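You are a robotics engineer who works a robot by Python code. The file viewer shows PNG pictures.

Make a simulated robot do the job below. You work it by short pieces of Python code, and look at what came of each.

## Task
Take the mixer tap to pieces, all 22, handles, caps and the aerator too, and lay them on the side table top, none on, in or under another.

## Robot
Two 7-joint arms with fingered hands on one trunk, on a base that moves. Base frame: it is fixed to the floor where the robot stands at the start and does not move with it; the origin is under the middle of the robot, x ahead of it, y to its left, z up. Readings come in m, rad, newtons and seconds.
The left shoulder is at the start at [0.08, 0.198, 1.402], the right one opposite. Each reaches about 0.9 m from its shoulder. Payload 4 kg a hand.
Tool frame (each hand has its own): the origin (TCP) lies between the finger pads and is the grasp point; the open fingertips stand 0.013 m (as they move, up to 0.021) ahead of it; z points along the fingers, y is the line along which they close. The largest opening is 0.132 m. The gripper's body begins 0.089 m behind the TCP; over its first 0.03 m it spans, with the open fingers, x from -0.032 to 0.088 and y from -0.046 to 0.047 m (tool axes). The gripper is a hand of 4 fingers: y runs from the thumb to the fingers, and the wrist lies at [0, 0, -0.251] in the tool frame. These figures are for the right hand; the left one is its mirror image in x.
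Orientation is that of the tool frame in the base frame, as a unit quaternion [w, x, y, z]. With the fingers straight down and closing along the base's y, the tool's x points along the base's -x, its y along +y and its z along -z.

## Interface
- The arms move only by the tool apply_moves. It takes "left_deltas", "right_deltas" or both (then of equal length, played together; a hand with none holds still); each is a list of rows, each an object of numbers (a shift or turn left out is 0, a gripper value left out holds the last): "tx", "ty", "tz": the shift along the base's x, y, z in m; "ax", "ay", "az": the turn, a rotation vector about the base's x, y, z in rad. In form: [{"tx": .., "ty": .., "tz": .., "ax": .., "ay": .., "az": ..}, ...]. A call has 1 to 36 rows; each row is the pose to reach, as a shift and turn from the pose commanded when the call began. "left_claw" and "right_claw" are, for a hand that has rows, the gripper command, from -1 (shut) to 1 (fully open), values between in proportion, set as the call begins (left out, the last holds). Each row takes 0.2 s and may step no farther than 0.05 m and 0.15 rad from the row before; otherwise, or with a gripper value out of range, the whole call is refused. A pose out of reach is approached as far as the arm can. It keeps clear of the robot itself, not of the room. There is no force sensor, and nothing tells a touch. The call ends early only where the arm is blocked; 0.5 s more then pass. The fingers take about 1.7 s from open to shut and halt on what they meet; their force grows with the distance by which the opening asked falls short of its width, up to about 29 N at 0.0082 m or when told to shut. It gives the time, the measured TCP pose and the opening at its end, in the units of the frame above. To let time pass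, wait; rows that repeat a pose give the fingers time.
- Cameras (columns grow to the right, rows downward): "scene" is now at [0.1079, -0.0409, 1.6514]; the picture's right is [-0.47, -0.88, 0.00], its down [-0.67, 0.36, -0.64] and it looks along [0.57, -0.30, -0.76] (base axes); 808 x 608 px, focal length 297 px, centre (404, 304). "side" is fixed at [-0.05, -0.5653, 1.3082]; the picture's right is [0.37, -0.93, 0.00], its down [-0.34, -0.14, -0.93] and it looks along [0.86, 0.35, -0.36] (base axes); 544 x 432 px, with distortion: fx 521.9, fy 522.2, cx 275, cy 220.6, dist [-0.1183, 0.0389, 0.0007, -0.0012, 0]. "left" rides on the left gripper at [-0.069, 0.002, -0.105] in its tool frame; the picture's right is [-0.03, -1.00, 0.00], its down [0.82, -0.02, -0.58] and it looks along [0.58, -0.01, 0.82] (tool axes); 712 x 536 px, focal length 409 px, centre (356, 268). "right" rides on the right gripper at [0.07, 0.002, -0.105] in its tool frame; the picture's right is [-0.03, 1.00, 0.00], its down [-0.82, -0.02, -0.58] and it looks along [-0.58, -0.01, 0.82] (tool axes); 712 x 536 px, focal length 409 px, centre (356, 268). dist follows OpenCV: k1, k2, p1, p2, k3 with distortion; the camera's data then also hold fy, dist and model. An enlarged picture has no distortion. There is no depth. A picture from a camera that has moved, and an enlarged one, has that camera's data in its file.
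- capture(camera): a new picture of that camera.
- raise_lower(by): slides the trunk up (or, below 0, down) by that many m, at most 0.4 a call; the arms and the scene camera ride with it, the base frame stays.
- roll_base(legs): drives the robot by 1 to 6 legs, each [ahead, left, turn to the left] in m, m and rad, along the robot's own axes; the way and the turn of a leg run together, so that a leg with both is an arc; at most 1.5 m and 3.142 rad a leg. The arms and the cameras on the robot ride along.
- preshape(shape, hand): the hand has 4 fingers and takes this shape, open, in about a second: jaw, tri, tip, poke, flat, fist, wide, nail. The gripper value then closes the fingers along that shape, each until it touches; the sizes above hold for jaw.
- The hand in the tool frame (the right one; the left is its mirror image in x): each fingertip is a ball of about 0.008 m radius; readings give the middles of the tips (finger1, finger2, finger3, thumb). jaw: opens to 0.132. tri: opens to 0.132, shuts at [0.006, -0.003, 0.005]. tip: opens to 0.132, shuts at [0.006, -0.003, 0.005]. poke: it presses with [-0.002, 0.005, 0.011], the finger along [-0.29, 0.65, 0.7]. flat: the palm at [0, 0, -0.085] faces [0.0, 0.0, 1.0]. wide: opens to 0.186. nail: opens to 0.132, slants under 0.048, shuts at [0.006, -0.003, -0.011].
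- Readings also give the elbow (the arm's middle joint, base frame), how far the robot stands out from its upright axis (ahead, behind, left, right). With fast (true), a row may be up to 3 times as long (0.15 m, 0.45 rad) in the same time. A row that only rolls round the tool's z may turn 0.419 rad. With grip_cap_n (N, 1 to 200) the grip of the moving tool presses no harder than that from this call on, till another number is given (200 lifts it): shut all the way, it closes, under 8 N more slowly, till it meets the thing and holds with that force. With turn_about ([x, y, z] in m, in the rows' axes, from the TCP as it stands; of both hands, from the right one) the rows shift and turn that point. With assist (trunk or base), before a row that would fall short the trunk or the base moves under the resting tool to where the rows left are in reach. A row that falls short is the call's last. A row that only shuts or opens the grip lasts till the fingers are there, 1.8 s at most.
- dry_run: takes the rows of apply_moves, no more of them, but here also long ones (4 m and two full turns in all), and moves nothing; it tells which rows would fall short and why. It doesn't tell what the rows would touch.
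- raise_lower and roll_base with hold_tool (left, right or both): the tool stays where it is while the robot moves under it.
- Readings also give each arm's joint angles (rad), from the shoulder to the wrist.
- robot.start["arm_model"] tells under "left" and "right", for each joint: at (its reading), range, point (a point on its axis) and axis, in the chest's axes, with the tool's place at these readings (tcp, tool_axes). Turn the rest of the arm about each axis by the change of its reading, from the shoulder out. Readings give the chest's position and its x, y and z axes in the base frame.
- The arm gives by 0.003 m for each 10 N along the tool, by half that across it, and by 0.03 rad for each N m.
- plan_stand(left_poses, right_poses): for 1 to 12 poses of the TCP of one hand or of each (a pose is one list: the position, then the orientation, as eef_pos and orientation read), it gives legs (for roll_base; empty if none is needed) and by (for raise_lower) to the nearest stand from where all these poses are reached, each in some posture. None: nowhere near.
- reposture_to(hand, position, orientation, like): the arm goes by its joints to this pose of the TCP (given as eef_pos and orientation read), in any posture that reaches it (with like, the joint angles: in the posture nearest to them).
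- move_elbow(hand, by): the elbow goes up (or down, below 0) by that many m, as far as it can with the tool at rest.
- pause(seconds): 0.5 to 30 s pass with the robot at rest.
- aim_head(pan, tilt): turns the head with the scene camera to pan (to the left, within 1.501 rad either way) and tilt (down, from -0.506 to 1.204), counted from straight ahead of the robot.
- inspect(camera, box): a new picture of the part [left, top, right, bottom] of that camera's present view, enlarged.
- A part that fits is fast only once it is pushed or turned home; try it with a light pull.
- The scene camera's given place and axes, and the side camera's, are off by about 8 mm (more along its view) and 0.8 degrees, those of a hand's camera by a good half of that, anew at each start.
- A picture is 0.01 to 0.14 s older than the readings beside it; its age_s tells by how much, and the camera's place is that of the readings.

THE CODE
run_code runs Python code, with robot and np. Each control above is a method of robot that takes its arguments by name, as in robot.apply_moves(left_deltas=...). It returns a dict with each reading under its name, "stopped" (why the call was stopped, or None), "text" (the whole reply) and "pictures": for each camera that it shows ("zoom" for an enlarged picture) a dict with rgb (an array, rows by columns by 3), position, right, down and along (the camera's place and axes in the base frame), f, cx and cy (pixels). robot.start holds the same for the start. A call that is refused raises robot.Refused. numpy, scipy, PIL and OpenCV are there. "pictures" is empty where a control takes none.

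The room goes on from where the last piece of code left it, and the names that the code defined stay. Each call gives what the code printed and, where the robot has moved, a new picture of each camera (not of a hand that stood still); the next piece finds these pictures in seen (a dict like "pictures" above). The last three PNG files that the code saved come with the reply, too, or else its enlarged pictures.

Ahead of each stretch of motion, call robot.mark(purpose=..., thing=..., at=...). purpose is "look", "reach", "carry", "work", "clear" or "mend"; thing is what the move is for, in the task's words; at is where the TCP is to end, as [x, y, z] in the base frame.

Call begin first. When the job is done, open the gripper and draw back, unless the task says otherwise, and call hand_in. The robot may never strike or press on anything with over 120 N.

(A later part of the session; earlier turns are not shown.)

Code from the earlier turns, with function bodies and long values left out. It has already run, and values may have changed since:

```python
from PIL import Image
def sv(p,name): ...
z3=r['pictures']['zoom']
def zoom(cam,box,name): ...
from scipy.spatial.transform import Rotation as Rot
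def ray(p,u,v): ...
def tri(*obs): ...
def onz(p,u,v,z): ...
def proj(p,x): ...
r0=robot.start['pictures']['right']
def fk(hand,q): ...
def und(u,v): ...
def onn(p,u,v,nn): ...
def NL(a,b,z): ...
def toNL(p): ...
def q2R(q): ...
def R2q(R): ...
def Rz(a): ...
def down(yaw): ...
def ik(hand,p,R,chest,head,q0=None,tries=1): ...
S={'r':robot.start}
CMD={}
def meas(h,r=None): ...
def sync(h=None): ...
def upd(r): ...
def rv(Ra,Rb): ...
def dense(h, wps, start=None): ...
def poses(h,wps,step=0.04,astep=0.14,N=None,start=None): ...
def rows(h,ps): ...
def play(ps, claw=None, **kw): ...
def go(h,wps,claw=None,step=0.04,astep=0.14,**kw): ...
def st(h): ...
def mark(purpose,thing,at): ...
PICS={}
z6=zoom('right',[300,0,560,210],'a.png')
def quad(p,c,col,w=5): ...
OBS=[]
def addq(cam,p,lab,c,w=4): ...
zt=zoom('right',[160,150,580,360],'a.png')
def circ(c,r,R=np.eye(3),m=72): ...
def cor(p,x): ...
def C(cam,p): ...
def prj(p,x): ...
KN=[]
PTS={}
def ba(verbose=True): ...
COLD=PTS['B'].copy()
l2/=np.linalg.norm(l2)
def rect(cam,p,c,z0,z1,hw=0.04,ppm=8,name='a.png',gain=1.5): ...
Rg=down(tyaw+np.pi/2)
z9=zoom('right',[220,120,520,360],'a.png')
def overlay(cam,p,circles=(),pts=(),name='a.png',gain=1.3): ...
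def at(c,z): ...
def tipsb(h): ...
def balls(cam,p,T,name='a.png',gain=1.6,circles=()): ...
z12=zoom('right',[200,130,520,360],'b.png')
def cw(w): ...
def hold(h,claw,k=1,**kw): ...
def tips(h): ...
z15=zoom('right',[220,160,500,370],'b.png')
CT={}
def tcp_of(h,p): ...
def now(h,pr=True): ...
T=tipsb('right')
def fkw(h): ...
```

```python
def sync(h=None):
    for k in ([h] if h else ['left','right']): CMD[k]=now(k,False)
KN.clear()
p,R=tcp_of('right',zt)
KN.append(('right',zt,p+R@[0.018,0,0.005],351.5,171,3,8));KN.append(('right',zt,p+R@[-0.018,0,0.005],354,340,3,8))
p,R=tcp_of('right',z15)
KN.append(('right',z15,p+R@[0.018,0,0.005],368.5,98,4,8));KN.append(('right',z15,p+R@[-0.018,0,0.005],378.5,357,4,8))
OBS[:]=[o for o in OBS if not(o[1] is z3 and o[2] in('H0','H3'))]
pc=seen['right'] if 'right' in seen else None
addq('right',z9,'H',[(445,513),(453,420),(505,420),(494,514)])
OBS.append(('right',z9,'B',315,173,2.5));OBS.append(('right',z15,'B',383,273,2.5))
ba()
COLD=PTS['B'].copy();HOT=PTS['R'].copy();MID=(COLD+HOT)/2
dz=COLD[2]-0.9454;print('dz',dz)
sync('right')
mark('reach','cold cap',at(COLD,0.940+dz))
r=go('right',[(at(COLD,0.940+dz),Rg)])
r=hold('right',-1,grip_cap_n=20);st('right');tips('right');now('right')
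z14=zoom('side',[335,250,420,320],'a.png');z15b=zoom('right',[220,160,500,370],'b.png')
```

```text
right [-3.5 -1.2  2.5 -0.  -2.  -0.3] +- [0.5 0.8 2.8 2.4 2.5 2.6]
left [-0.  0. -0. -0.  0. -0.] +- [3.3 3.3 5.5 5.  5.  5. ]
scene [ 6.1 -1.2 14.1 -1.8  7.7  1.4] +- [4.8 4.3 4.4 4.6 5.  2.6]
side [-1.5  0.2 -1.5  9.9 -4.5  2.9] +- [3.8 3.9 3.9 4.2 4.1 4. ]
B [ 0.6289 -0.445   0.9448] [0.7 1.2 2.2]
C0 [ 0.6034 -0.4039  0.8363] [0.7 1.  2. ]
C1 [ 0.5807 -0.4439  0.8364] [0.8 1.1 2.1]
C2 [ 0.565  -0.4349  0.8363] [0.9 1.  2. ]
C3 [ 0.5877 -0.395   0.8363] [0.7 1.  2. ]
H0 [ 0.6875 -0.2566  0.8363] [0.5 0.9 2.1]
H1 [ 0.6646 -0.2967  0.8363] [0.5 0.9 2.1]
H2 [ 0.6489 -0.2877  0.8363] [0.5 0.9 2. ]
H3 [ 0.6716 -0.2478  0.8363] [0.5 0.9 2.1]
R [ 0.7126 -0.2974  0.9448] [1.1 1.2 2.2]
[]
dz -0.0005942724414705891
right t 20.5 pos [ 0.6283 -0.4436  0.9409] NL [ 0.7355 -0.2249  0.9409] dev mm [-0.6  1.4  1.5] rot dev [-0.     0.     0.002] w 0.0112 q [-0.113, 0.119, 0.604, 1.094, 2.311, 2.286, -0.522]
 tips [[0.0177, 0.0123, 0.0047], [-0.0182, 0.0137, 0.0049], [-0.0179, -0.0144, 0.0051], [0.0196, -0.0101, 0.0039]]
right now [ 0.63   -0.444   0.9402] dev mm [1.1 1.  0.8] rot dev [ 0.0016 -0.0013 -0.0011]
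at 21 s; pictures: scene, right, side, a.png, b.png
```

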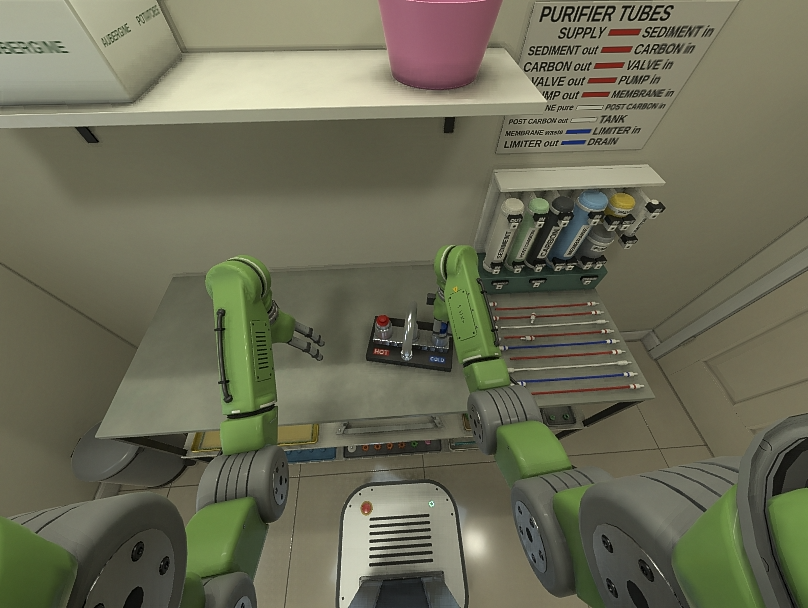

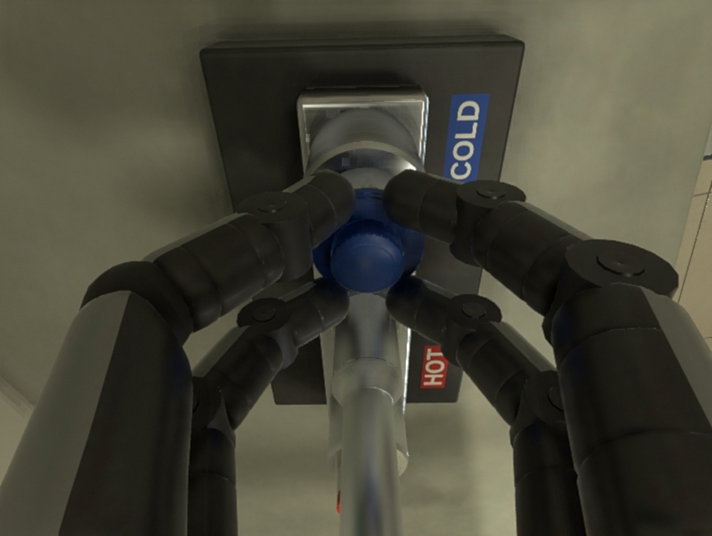

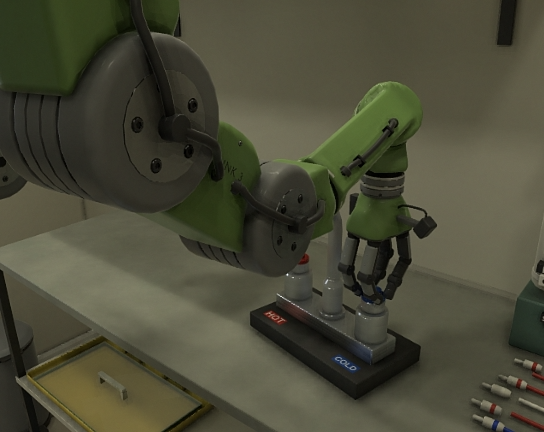

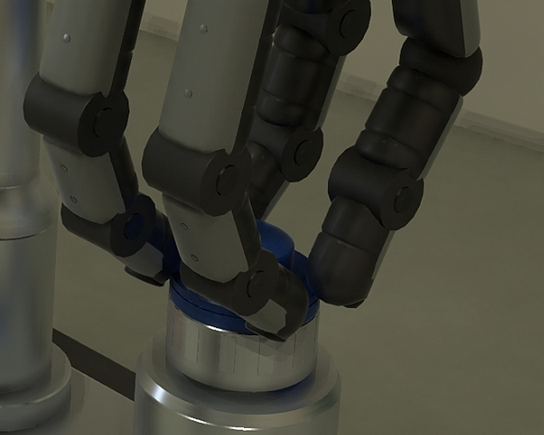

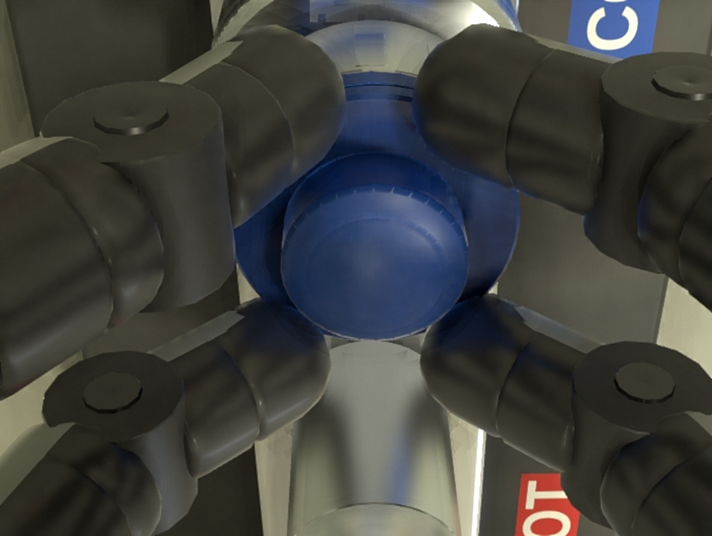

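```python
p,R=now('right');T=np.array([p+R@np.array(t) for t in S['r']['right_fingertips']])
zA=zoom('side',[345,272,400,316],'a.png');balls('side',zA,T,'a.png',2.0,[(at(COLD,0.936+dz),0.018),(at(COLD,0.9325+dz),0.018)])
zB=zoom('right',[290,160,440,330],'b.png');balls('right',zB,T,'b.png',2.0,[(at(COLD,0.936+dz),0.018)])
```

```text
right now [ 0.63   -0.444   0.9402] dev mm [1.1 1.  0.8] rot dev [ 0.0016 -0.0013 -0.0011]
at 21 s; pictures: a.png, b.png
```

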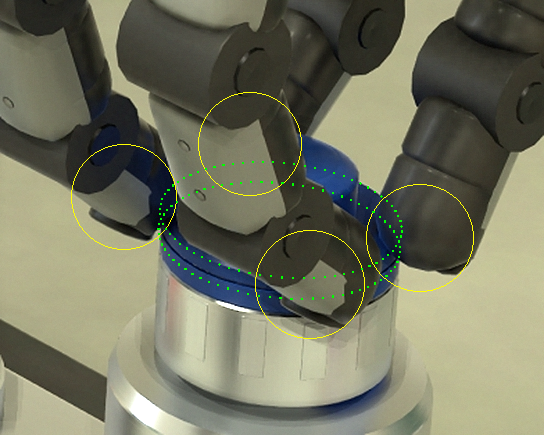

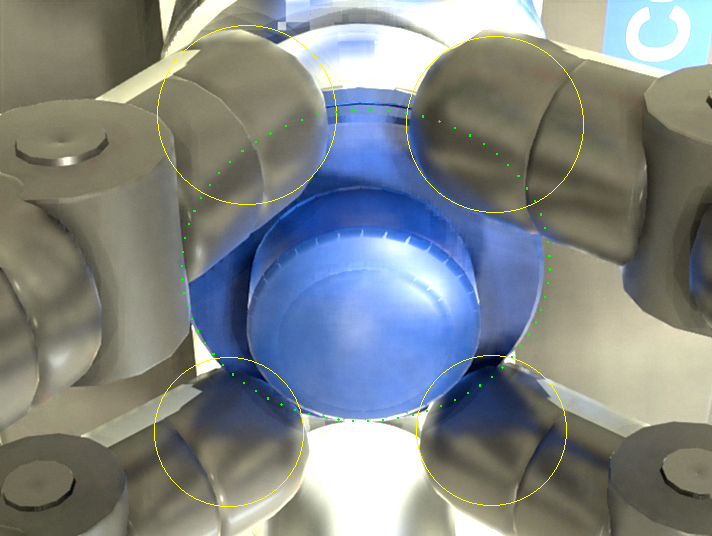

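```python
mark('work','cold cap',at(COLD,0.952))
r=go('right',[(at(COLD,0.952),Rg)],step=0.004);st('right');tips('right');now('right')
zA=zoom('side',[335,255,420,325],'a.png');zB=zoom('right',[260,130,480,330],'b.png')
```

```text
right t 21.8 pos [ 0.6289 -0.4455  0.9526] NL [ 0.7367 -0.2265  0.9526] dev mm [ 0.  -0.5  0.6] rot dev [ 0.002  0.001 -0.001] w 0.0094 q [-0.112, 0.11, 0.637, 1.094, 2.281, 2.332, -0.553]
 tips [[0.0181, 0.0113, 0.0042], [-0.0182, 0.0137, 0.0049], [-0.0179, -0.0144, 0.0051], [0.0185, -0.0086, 0.0045]]
right now [ 0.6299 -0.4448  0.9517] dev mm [ 1.   0.2 -0.3] rot dev [ 0.0046 -0.0001 -0.0027]
at 22 s; pictures: scene, right, side, a.png, b.png
```

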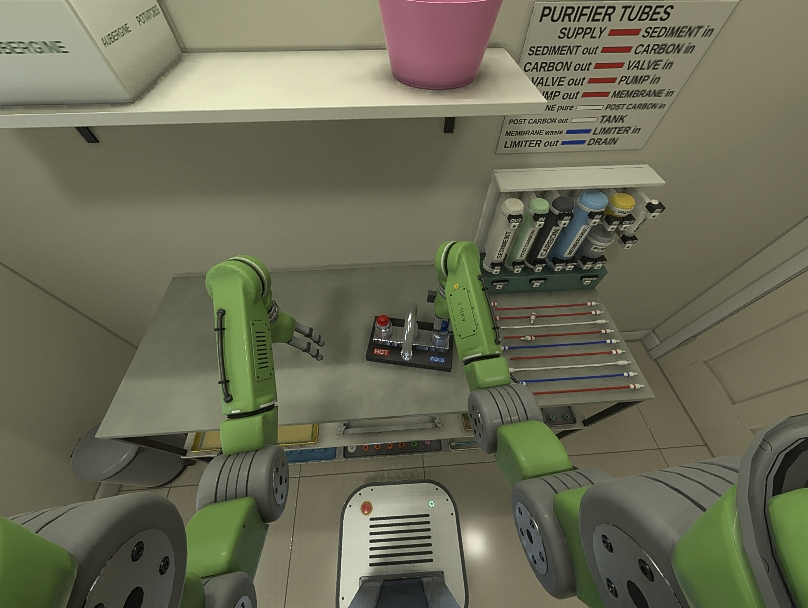

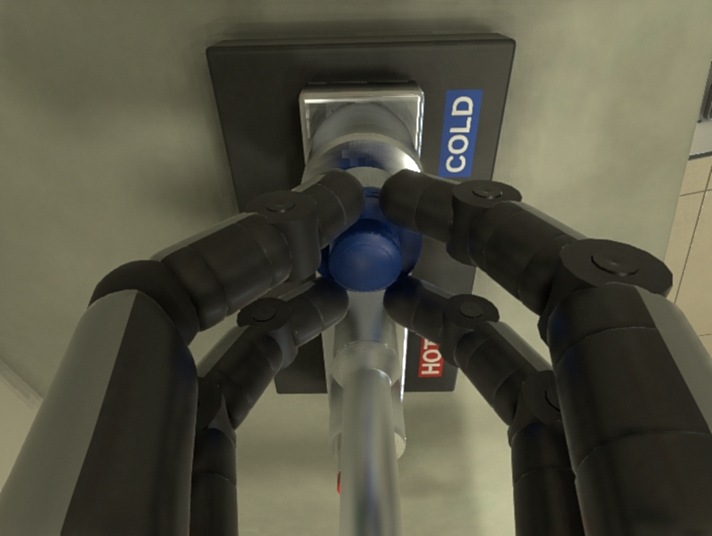

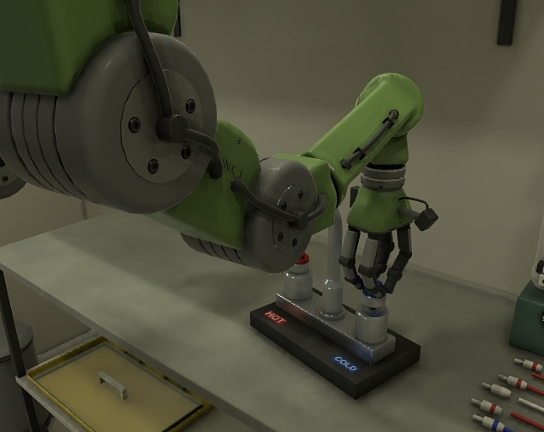

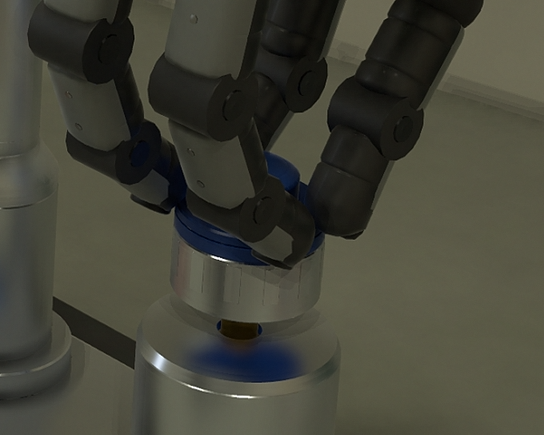

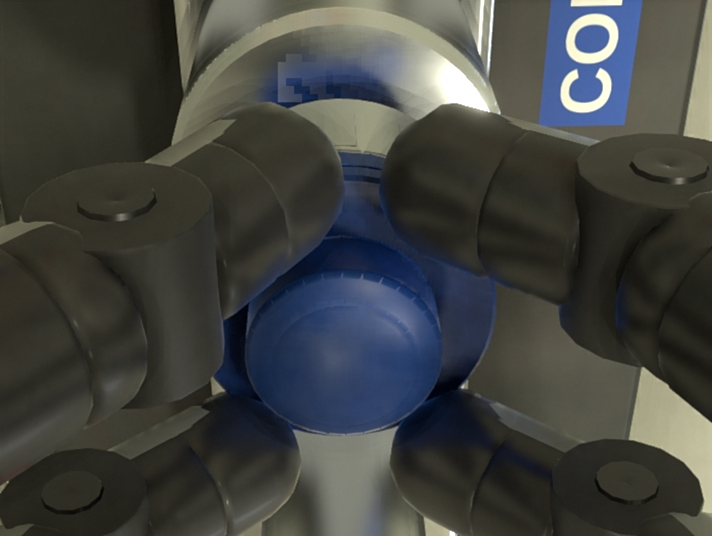

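```python
mark('mend','cold handle',at(COLD,0.938))
r=go('right',[(at(COLD,0.938),Rg)],step=0.005);now('right')
r=hold('right',cw(0.042))
PIN={'right':np.array([0.018,0,0.]),'left':np.array([-0.018,0,0.])}
tgt=at(COLD,0.946)-Rg@PIN['right']
mark('reach','cold cap',tgt)
sync('right')
r=go('right',[(tgt,Rg)],step=0.01);now('right')
zA=zoom('side',[335,255,420,325],'a.png');zB=zoom('right',[260,110,480,310],'b.png')
```

```text
right now [ 0.6288 -0.4433  0.9414] dev mm [-0.1  1.7  3.4] rot dev [ 0.0032 -0.0029  0.0004]
right now [ 0.638  -0.4283  0.9446] dev mm [ 0.2  1.  -1.4] rot dev [ 0.0026  0.0004 -0.001 ]
at 25 s; pictures: scene, right, side, a.png, b.png
```

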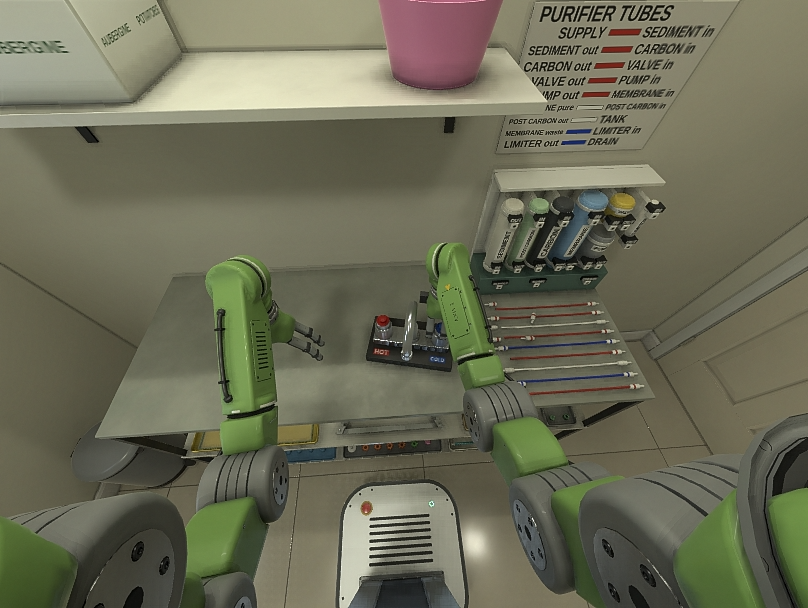

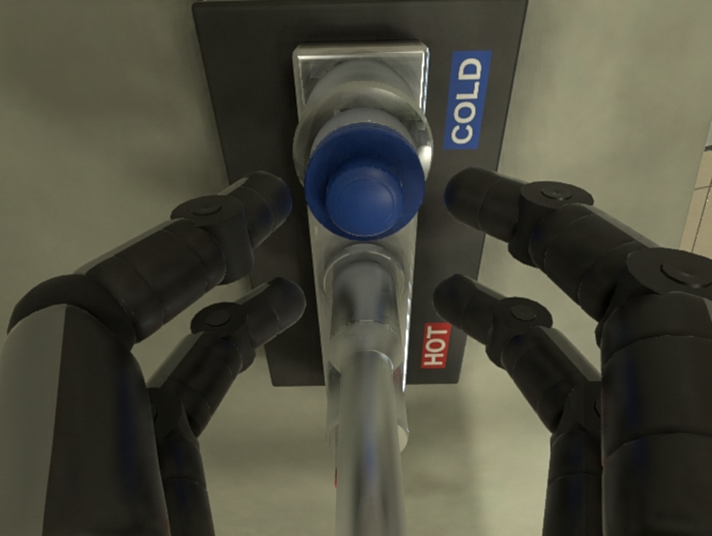

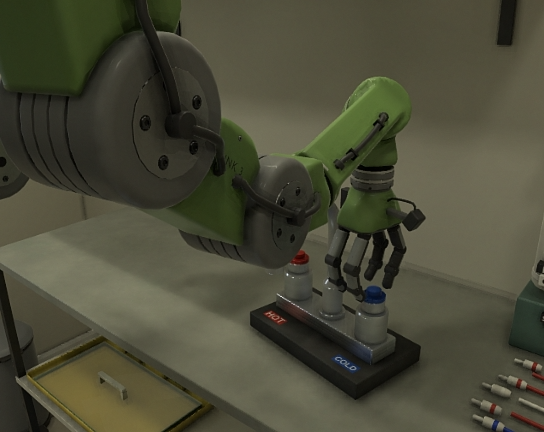

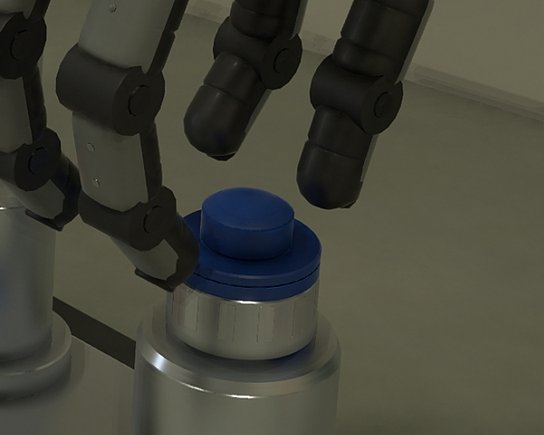

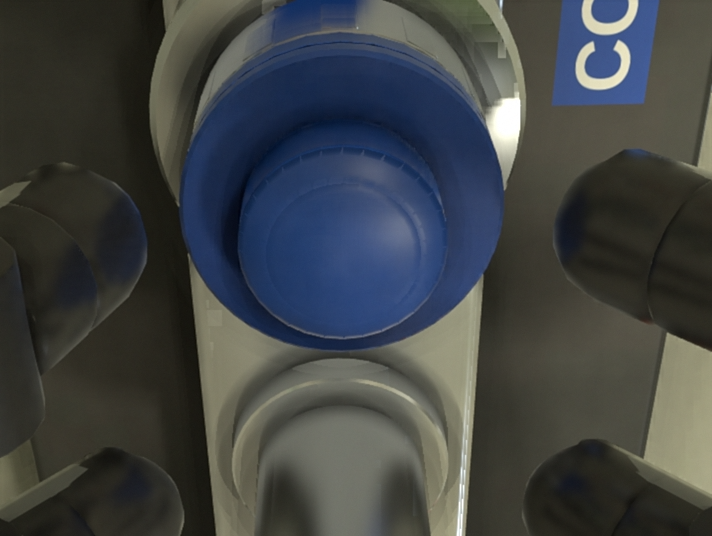

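```python
now('right');sync('right')
r=go('right',[(tgt,Rg)])
r=hold('right',-1,grip_cap_n=25);st('right');tips('right');now('right')
zA=zoom('side',[335,255,420,325],'a.png')
mark('work','cold cap',tgt+[0,0,0.012])
r=go('right',[(tgt+[0,0,0.012],Rg)],step=0.004);st('right');tips('right');now('right')
zB=zoom('side',[335,255,420,325],'b.png');zC=zoom('right',[260,110,480,310],'c.png')
```

```text
right now [ 0.638  -0.4283  0.9446] dev mm [ 0.2  1.  -1.4] rot dev [ 0.0026  0.0004 -0.001 ]
right t 27.0 pos [ 0.6373 -0.4294  0.9482] NL [ 0.7396 -0.2086  0.9482] dev mm [-0.5 -0.1  2.2] rot dev [-0.003  0.001 -0.001] w 0.0147 q [-0.147, 0.14, 0.607, 1.082, 2.299, 2.306, -0.501]
 tips [[0.0178, 0.0177, 0.0052], [-0.0181, 0.0103, 0.0046], [-0.0181, -0.0099, 0.0053], [0.0179, -0.0178, 0.0052]]
right now [ 0.6378 -0.4295  0.947 ] dev mm [ 0.  -0.2  1. ] rot dev [-0.     -0.0005  0.    ]
right t 28.3 pos [ 0.6379 -0.431   0.9593] NL [ 0.7407 -0.2099  0.9593] dev mm [ 0.1 -1.7  1.3] rot dev [-0.003  0.001 -0.001] w 0.0069 q [-0.147, 0.133, 0.641, 1.08, 2.265, 2.351, -0.532]
 tips [[0.0186, 0.0061, 0.0013], [-0.0178, 0.0059, 0.0046], [-0.0182, -0.0048, 0.0052], [0.0177, -0.0093, 0.0025]]
right now [ 0.6369 -0.4302  0.9586] dev mm [-0.9 -0.9  0.6] rot dev [ 0.0007 -0.0001 -0.0001]
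at 29 s; pictures: scene, right, side, a.png, b.png, c.png
```

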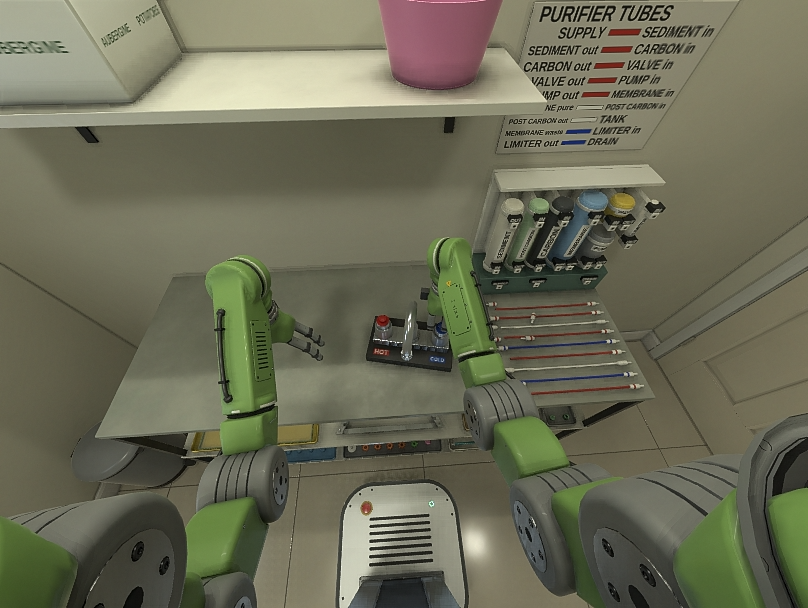

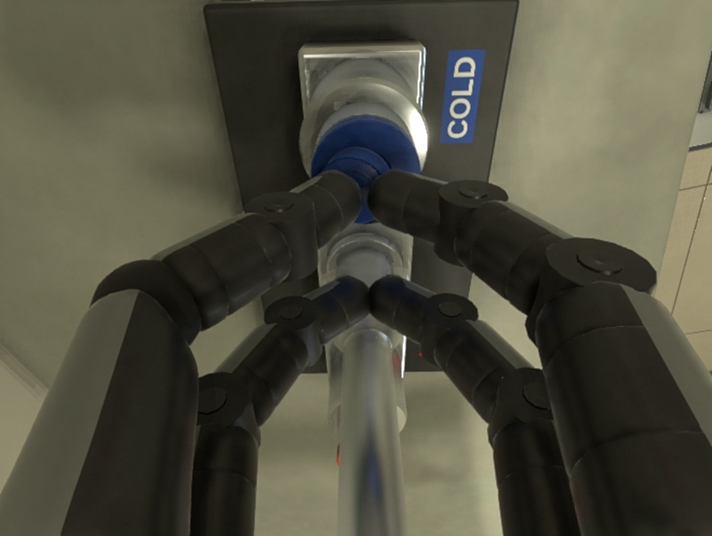

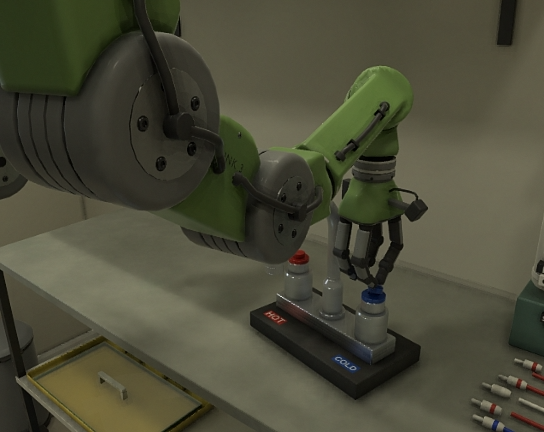

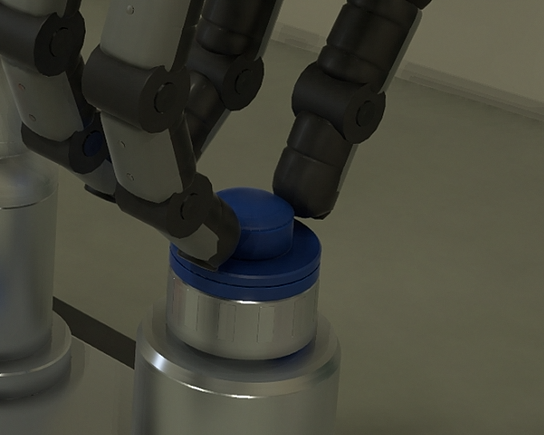

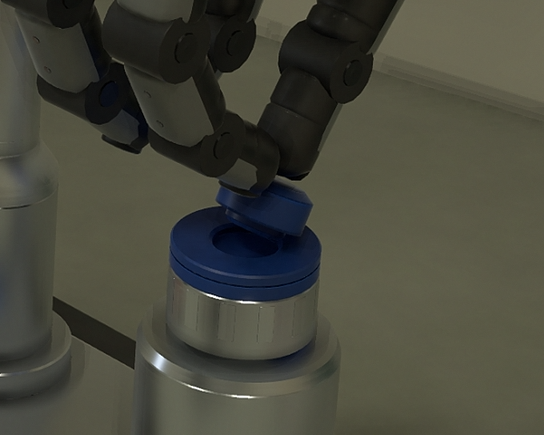

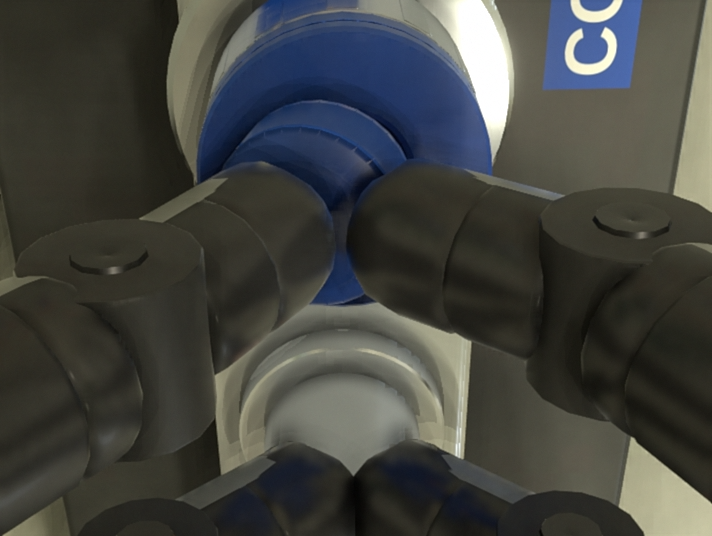

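```python
def zoomg(cam,box,name,gain=1.8):
    z=robot.inspect(camera=cam,box=[int(round(b)) for b in box])['pictures']['zoom'];Image.fromarray(np.clip(z['rgb']*float(gain),0,255).astype(np.uint8)).save(name);return z
zA=zoomg('side',[348,270,400,312],'a.png',2.2);zB=zoomg('right',[300,110,430,230],'b.png',2.0);zC=zoomg('scene',[415,305,470,345],'c.png',1.8)
```

```text
at 29 s; pictures: a.png, b.png, c.png
```

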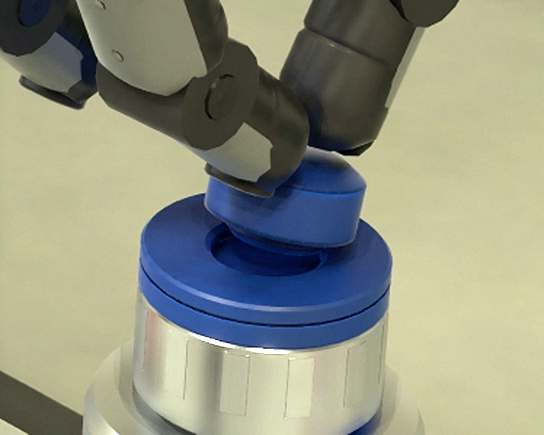

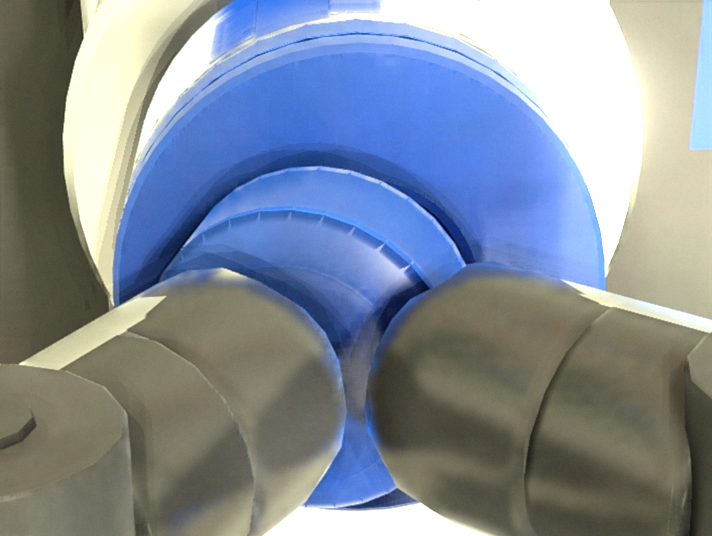

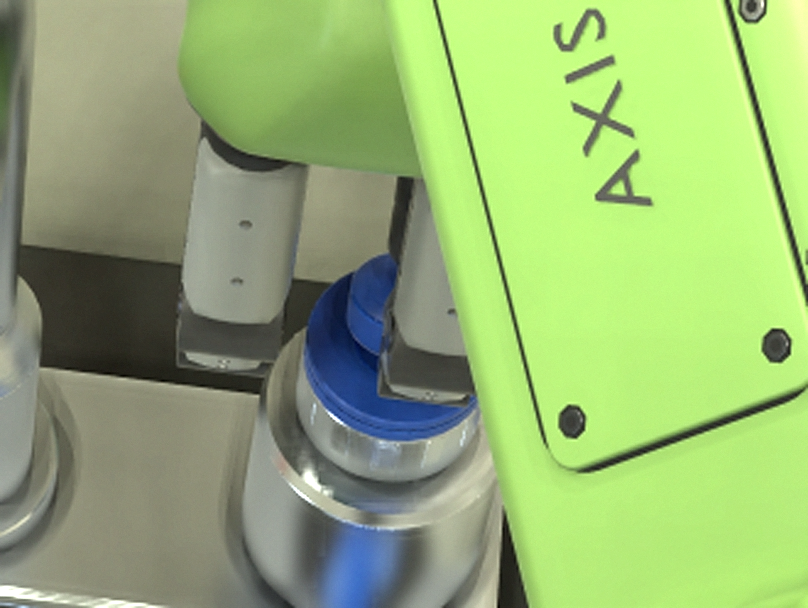

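```python
mark('mend','cold cap',tgt+[0,0,0.026])
r=go('right',[(tgt+[0,0,0.026],Rg)],step=0.005);st('right');tips('right');now('right')
zA=zoomg('side',[348,266,400,312],'a.png',2.2);zB=zoomg('right',[300,90,430,230],'b.png',1.5)
```

```text
right t 29.6 pos [ 0.6385 -0.43    0.9739] NL [ 0.7409 -0.2088  0.9739] dev mm [ 0.7 -0.7  1.9] rot dev [-0.001 -0.003  0.001] w 0.0 q [-0.145, 0.122, 0.686, 1.077, 2.227, 2.407, -0.574]
 tips [[0.0186, 0.0039, 0.0043], [-0.018, 0.0058, 0.0054], [-0.0184, -0.0046, 0.0047], [0.0179, -0.0053, 0.0046]]
right now [ 0.6369 -0.4314  0.9741] dev mm [-0.9 -2.   2.1] rot dev [ 0.0016 -0.0016 -0.0008]
at 30 s; pictures: scene, right, side, a.png, b.png
```

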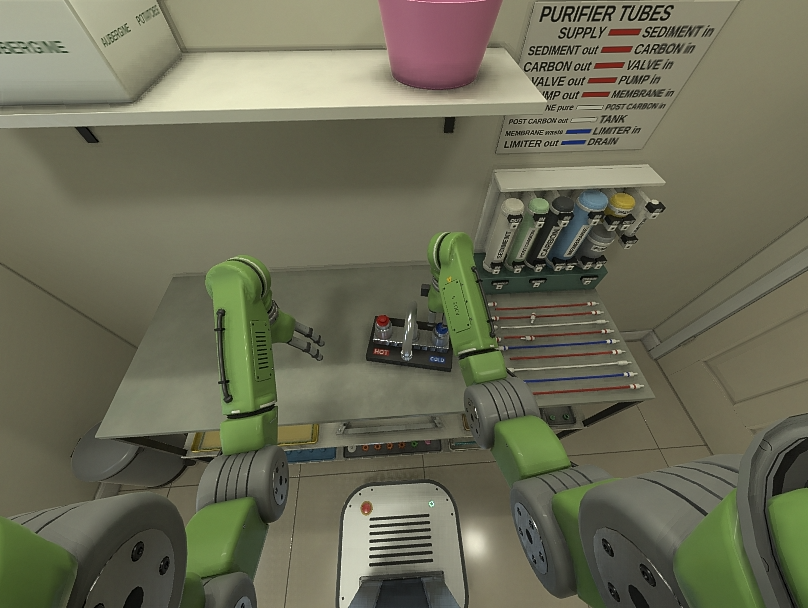

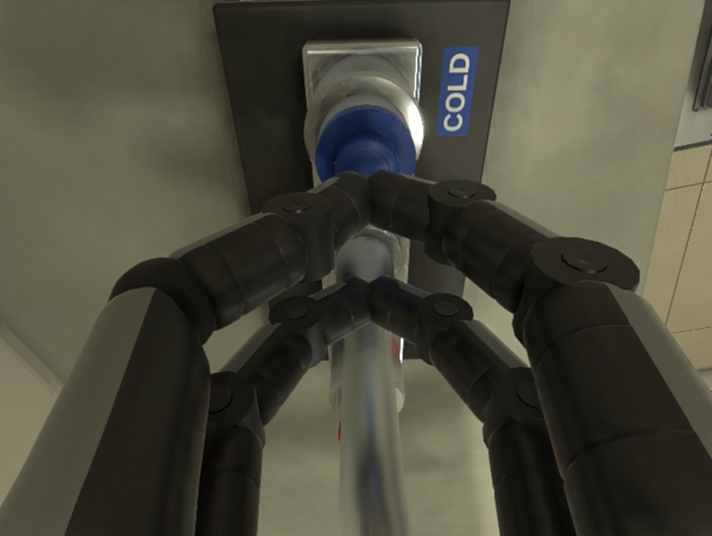

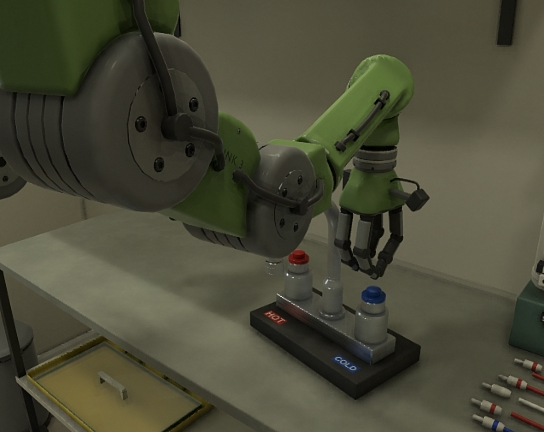

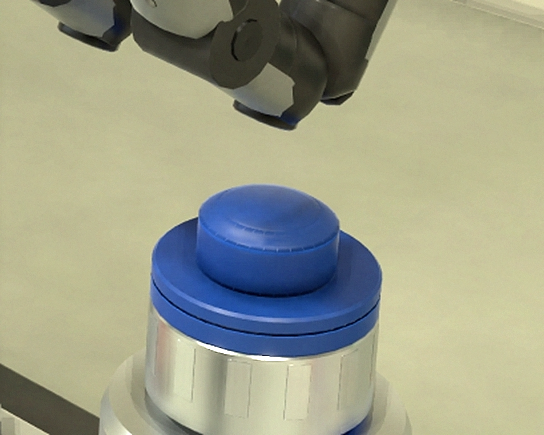

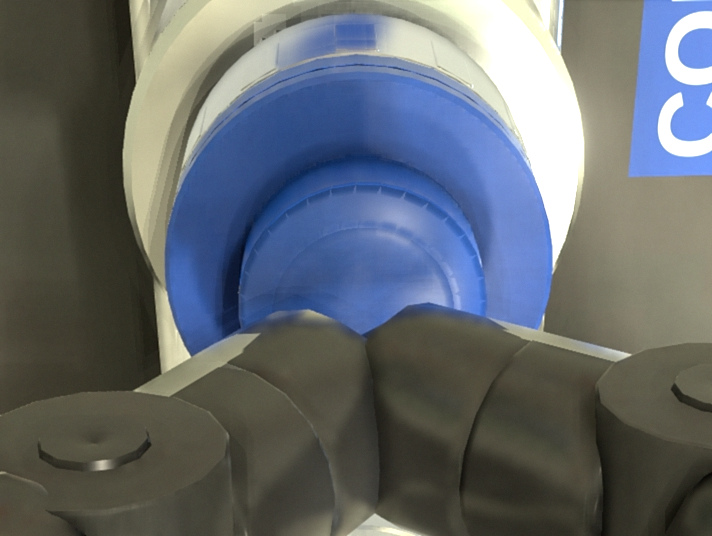

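```python
overlay('right',zB,[(at(COLD,0.9345),0.018),(at(COLD,0.9415),0.011)],name='c.png',gain=1.2)
mark('reach','cold cap',tgt+[0,0,0.012])
r=upd(robot.preshape(shape='nail',hand='right'));tips('right');sync('right')
r=go('right',[(tgt+[0,0,0.012],Rg)],claw=cw(0.034),step=0.003);st('right');tips('right');now('right')
zA=zoomg('side',[335,255,420,325],'a.png');zB=zoomg('right',[240,90,500,350],'b.png',1.5)
```

```text
tips [[0.0181, 0.0656, 0.0075], [-0.0179, 0.0682, 0.0076], [-0.018, -0.0689, 0.0069], [0.0183, -0.0707, 0.0067]]
right t 32.3 pos [ 0.6375 -0.4271  0.9585] NL [ 0.7391 -0.2064  0.9585] dev mm [-0.3  2.2  0.5] rot dev [-0.007  0.005  0.008] w 0.0474 q [-0.155, 0.136, 0.637, 1.075, 2.26, 2.347, -0.532]
 tips [[0.0185, 0.0272, -0.0112], [-0.0179, 0.0269, -0.0101], [-0.0182, -0.0265, -0.0113], [0.0183, -0.0297, -0.0096]]
right now [ 0.6376 -0.4281  0.9577] dev mm [-0.1  1.2 -0.3] rot dev [-0.0077  0.0033  0.008 ]
at 32 s; pictures: scene, right, side, c.png, a.png, b.png
```

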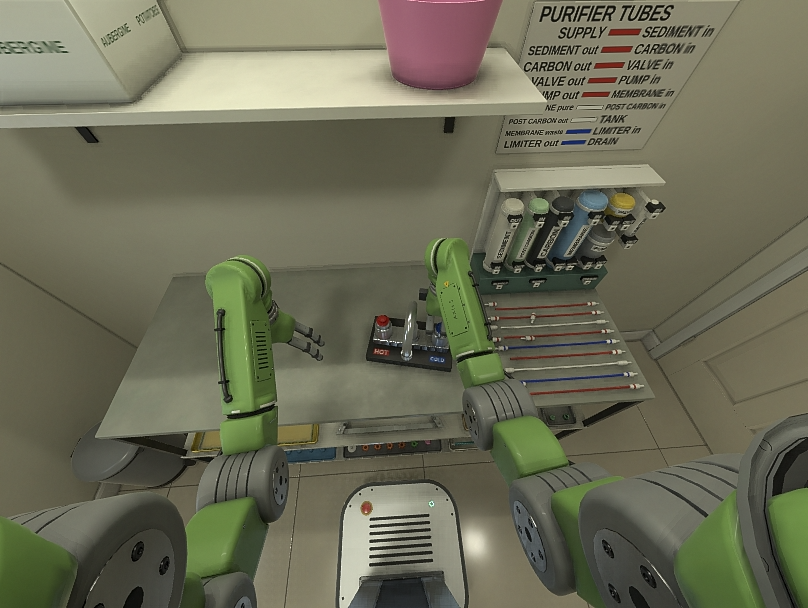

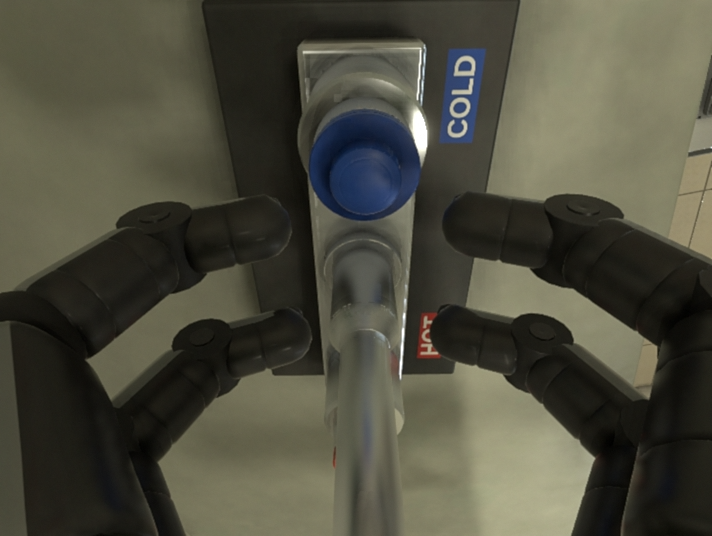

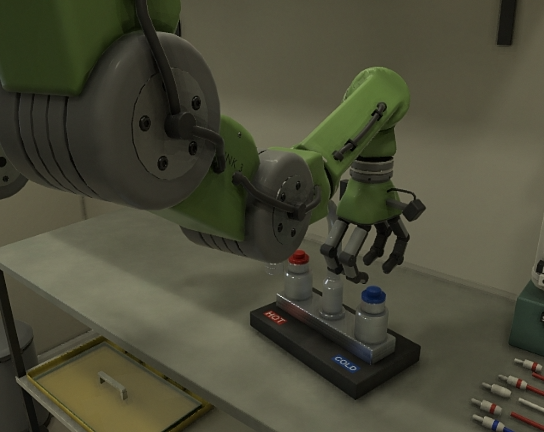

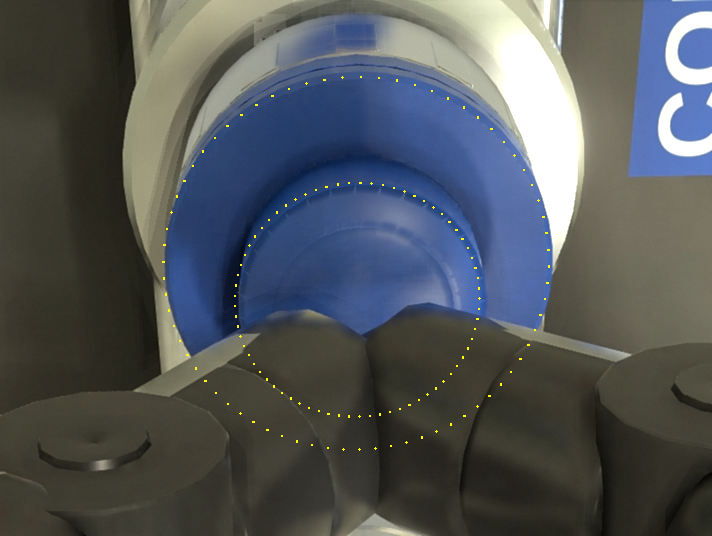

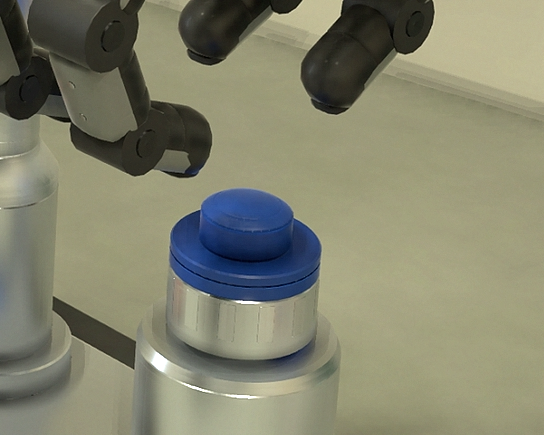

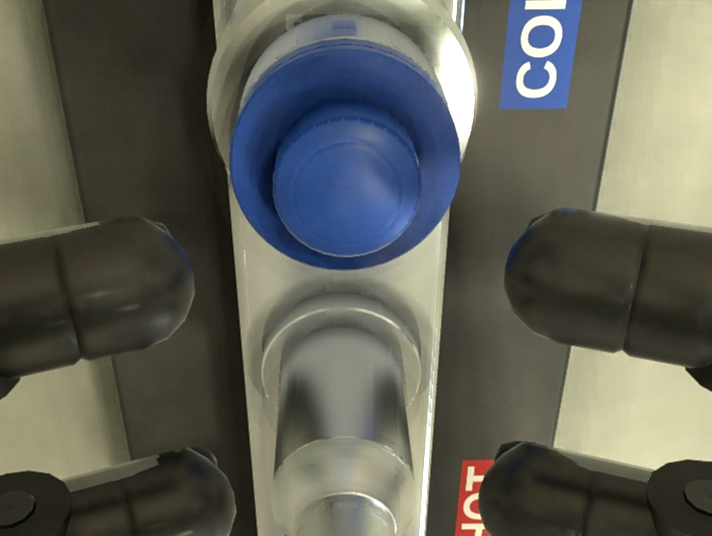

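```python
zA=zoomg('side',[345,252,405,292],'a.png',2.5);zB=zoomg('right',[230,170,320,260],'b.png',2.5);zC=zoomg('right',[420,170,510,260],'c.png',2.5)
p,R=now('right');print((tipsb('right')-p)@R)
```

```text
right now [ 0.6376 -0.4281  0.9577] dev mm [-0.1  1.2 -0.3] rot dev [-0.0076  0.0031  0.0081]
[[ 0.01800474  0.02623067 -0.01114614]
 [-0.01783478  0.02556495 -0.01143866]
 [-0.01824351 -0.02455322 -0.01139236]
 [ 0.01835556 -0.02660542 -0.00909087]]
at 32 s; pictures: scene, side, a.png, b.png, c.png
```

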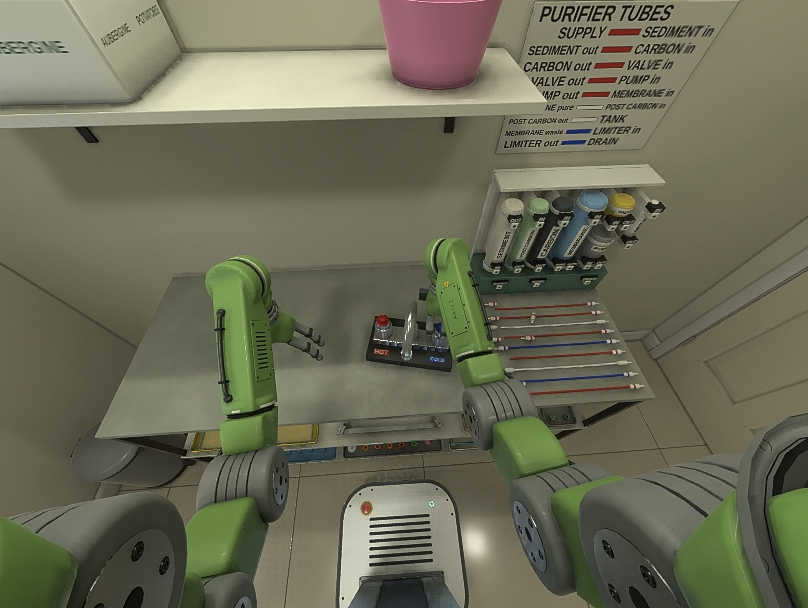

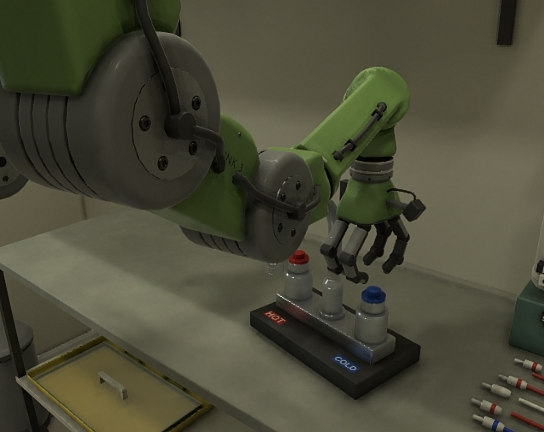

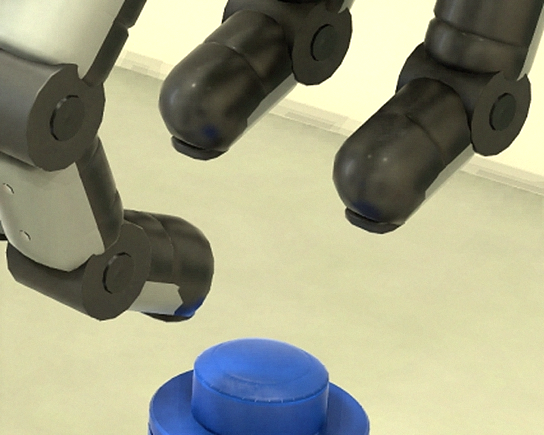

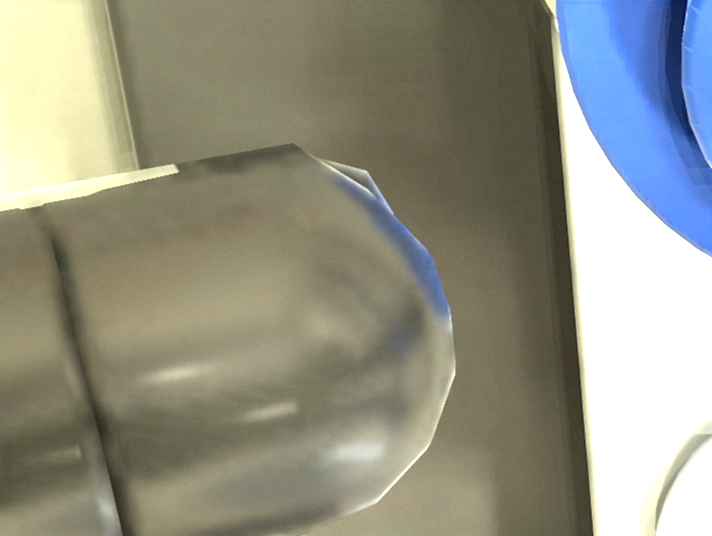

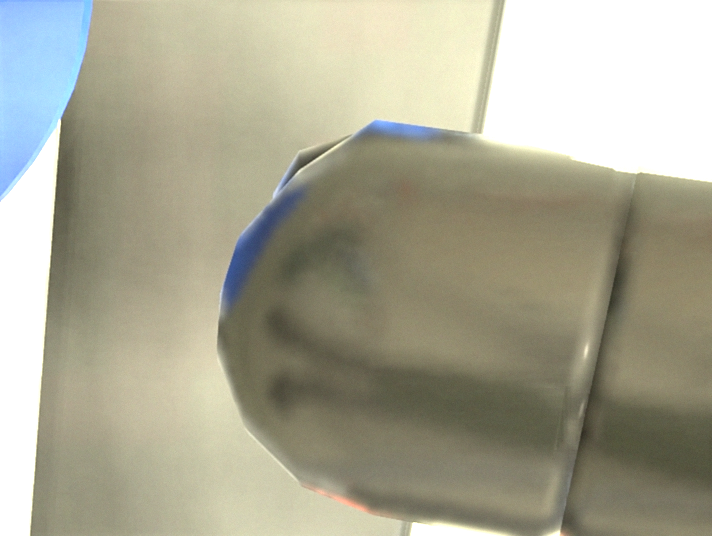

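```python
def exact(h,p,R,tol=0.0007,**kw):
    sync(h)
    if np.linalg.norm(CMD[h][0]-p)>tol or np.linalg.norm(rv(R,CMD[h][1]))>0.012: go(h,[(p,R)],**kw)
tgt=at(COLD,0.9442)-Rg@PIN['right']
mark('reach','cold cap',tgt)
r=upd(robot.preshape(shape='jaw',hand='right'));sync('right')
r=go('right',[(tgt+[0,0,0.003],Rg)],claw=cw(0.036),step=0.002)
exact('right',tgt,Rg);now('right')
r=hold('right',-1,grip_cap_n=12);st('right');tips('right');now('right')
zA=zoomg('side',[348,266,400,312],'a.png',2.2);zB=zoomg('right',[290,120,440,270],'b.png',1.5)
```

```text
right now [ 0.6378 -0.4284  0.9443] dev mm [0.  0.9 0.1] rot dev [-0.0026 -0.0003  0.0036]
right t 37.1 pos [ 0.6354 -0.4288  0.9461] NL [ 0.7376 -0.2086  0.9461] dev mm [-2.4  0.5  1.9] rot dev [-0.005  0.004  0.004] w 0.0128 q [-0.152, 0.143, 0.599, 1.079, 2.297, 2.299, -0.496]
 tips [[0.0182, 0.0172, 0.0063], [-0.0177, 0.012, 0.0064], [-0.0181, -0.009, 0.0053], [0.0183, -0.019, 0.0058]]
right now [ 0.638  -0.428   0.9445] dev mm [0.2 1.3 0.3] rot dev [-0.0037  0.0015  0.0021]
at 37 s; pictures: scene, right, side, a.png, b.png
```

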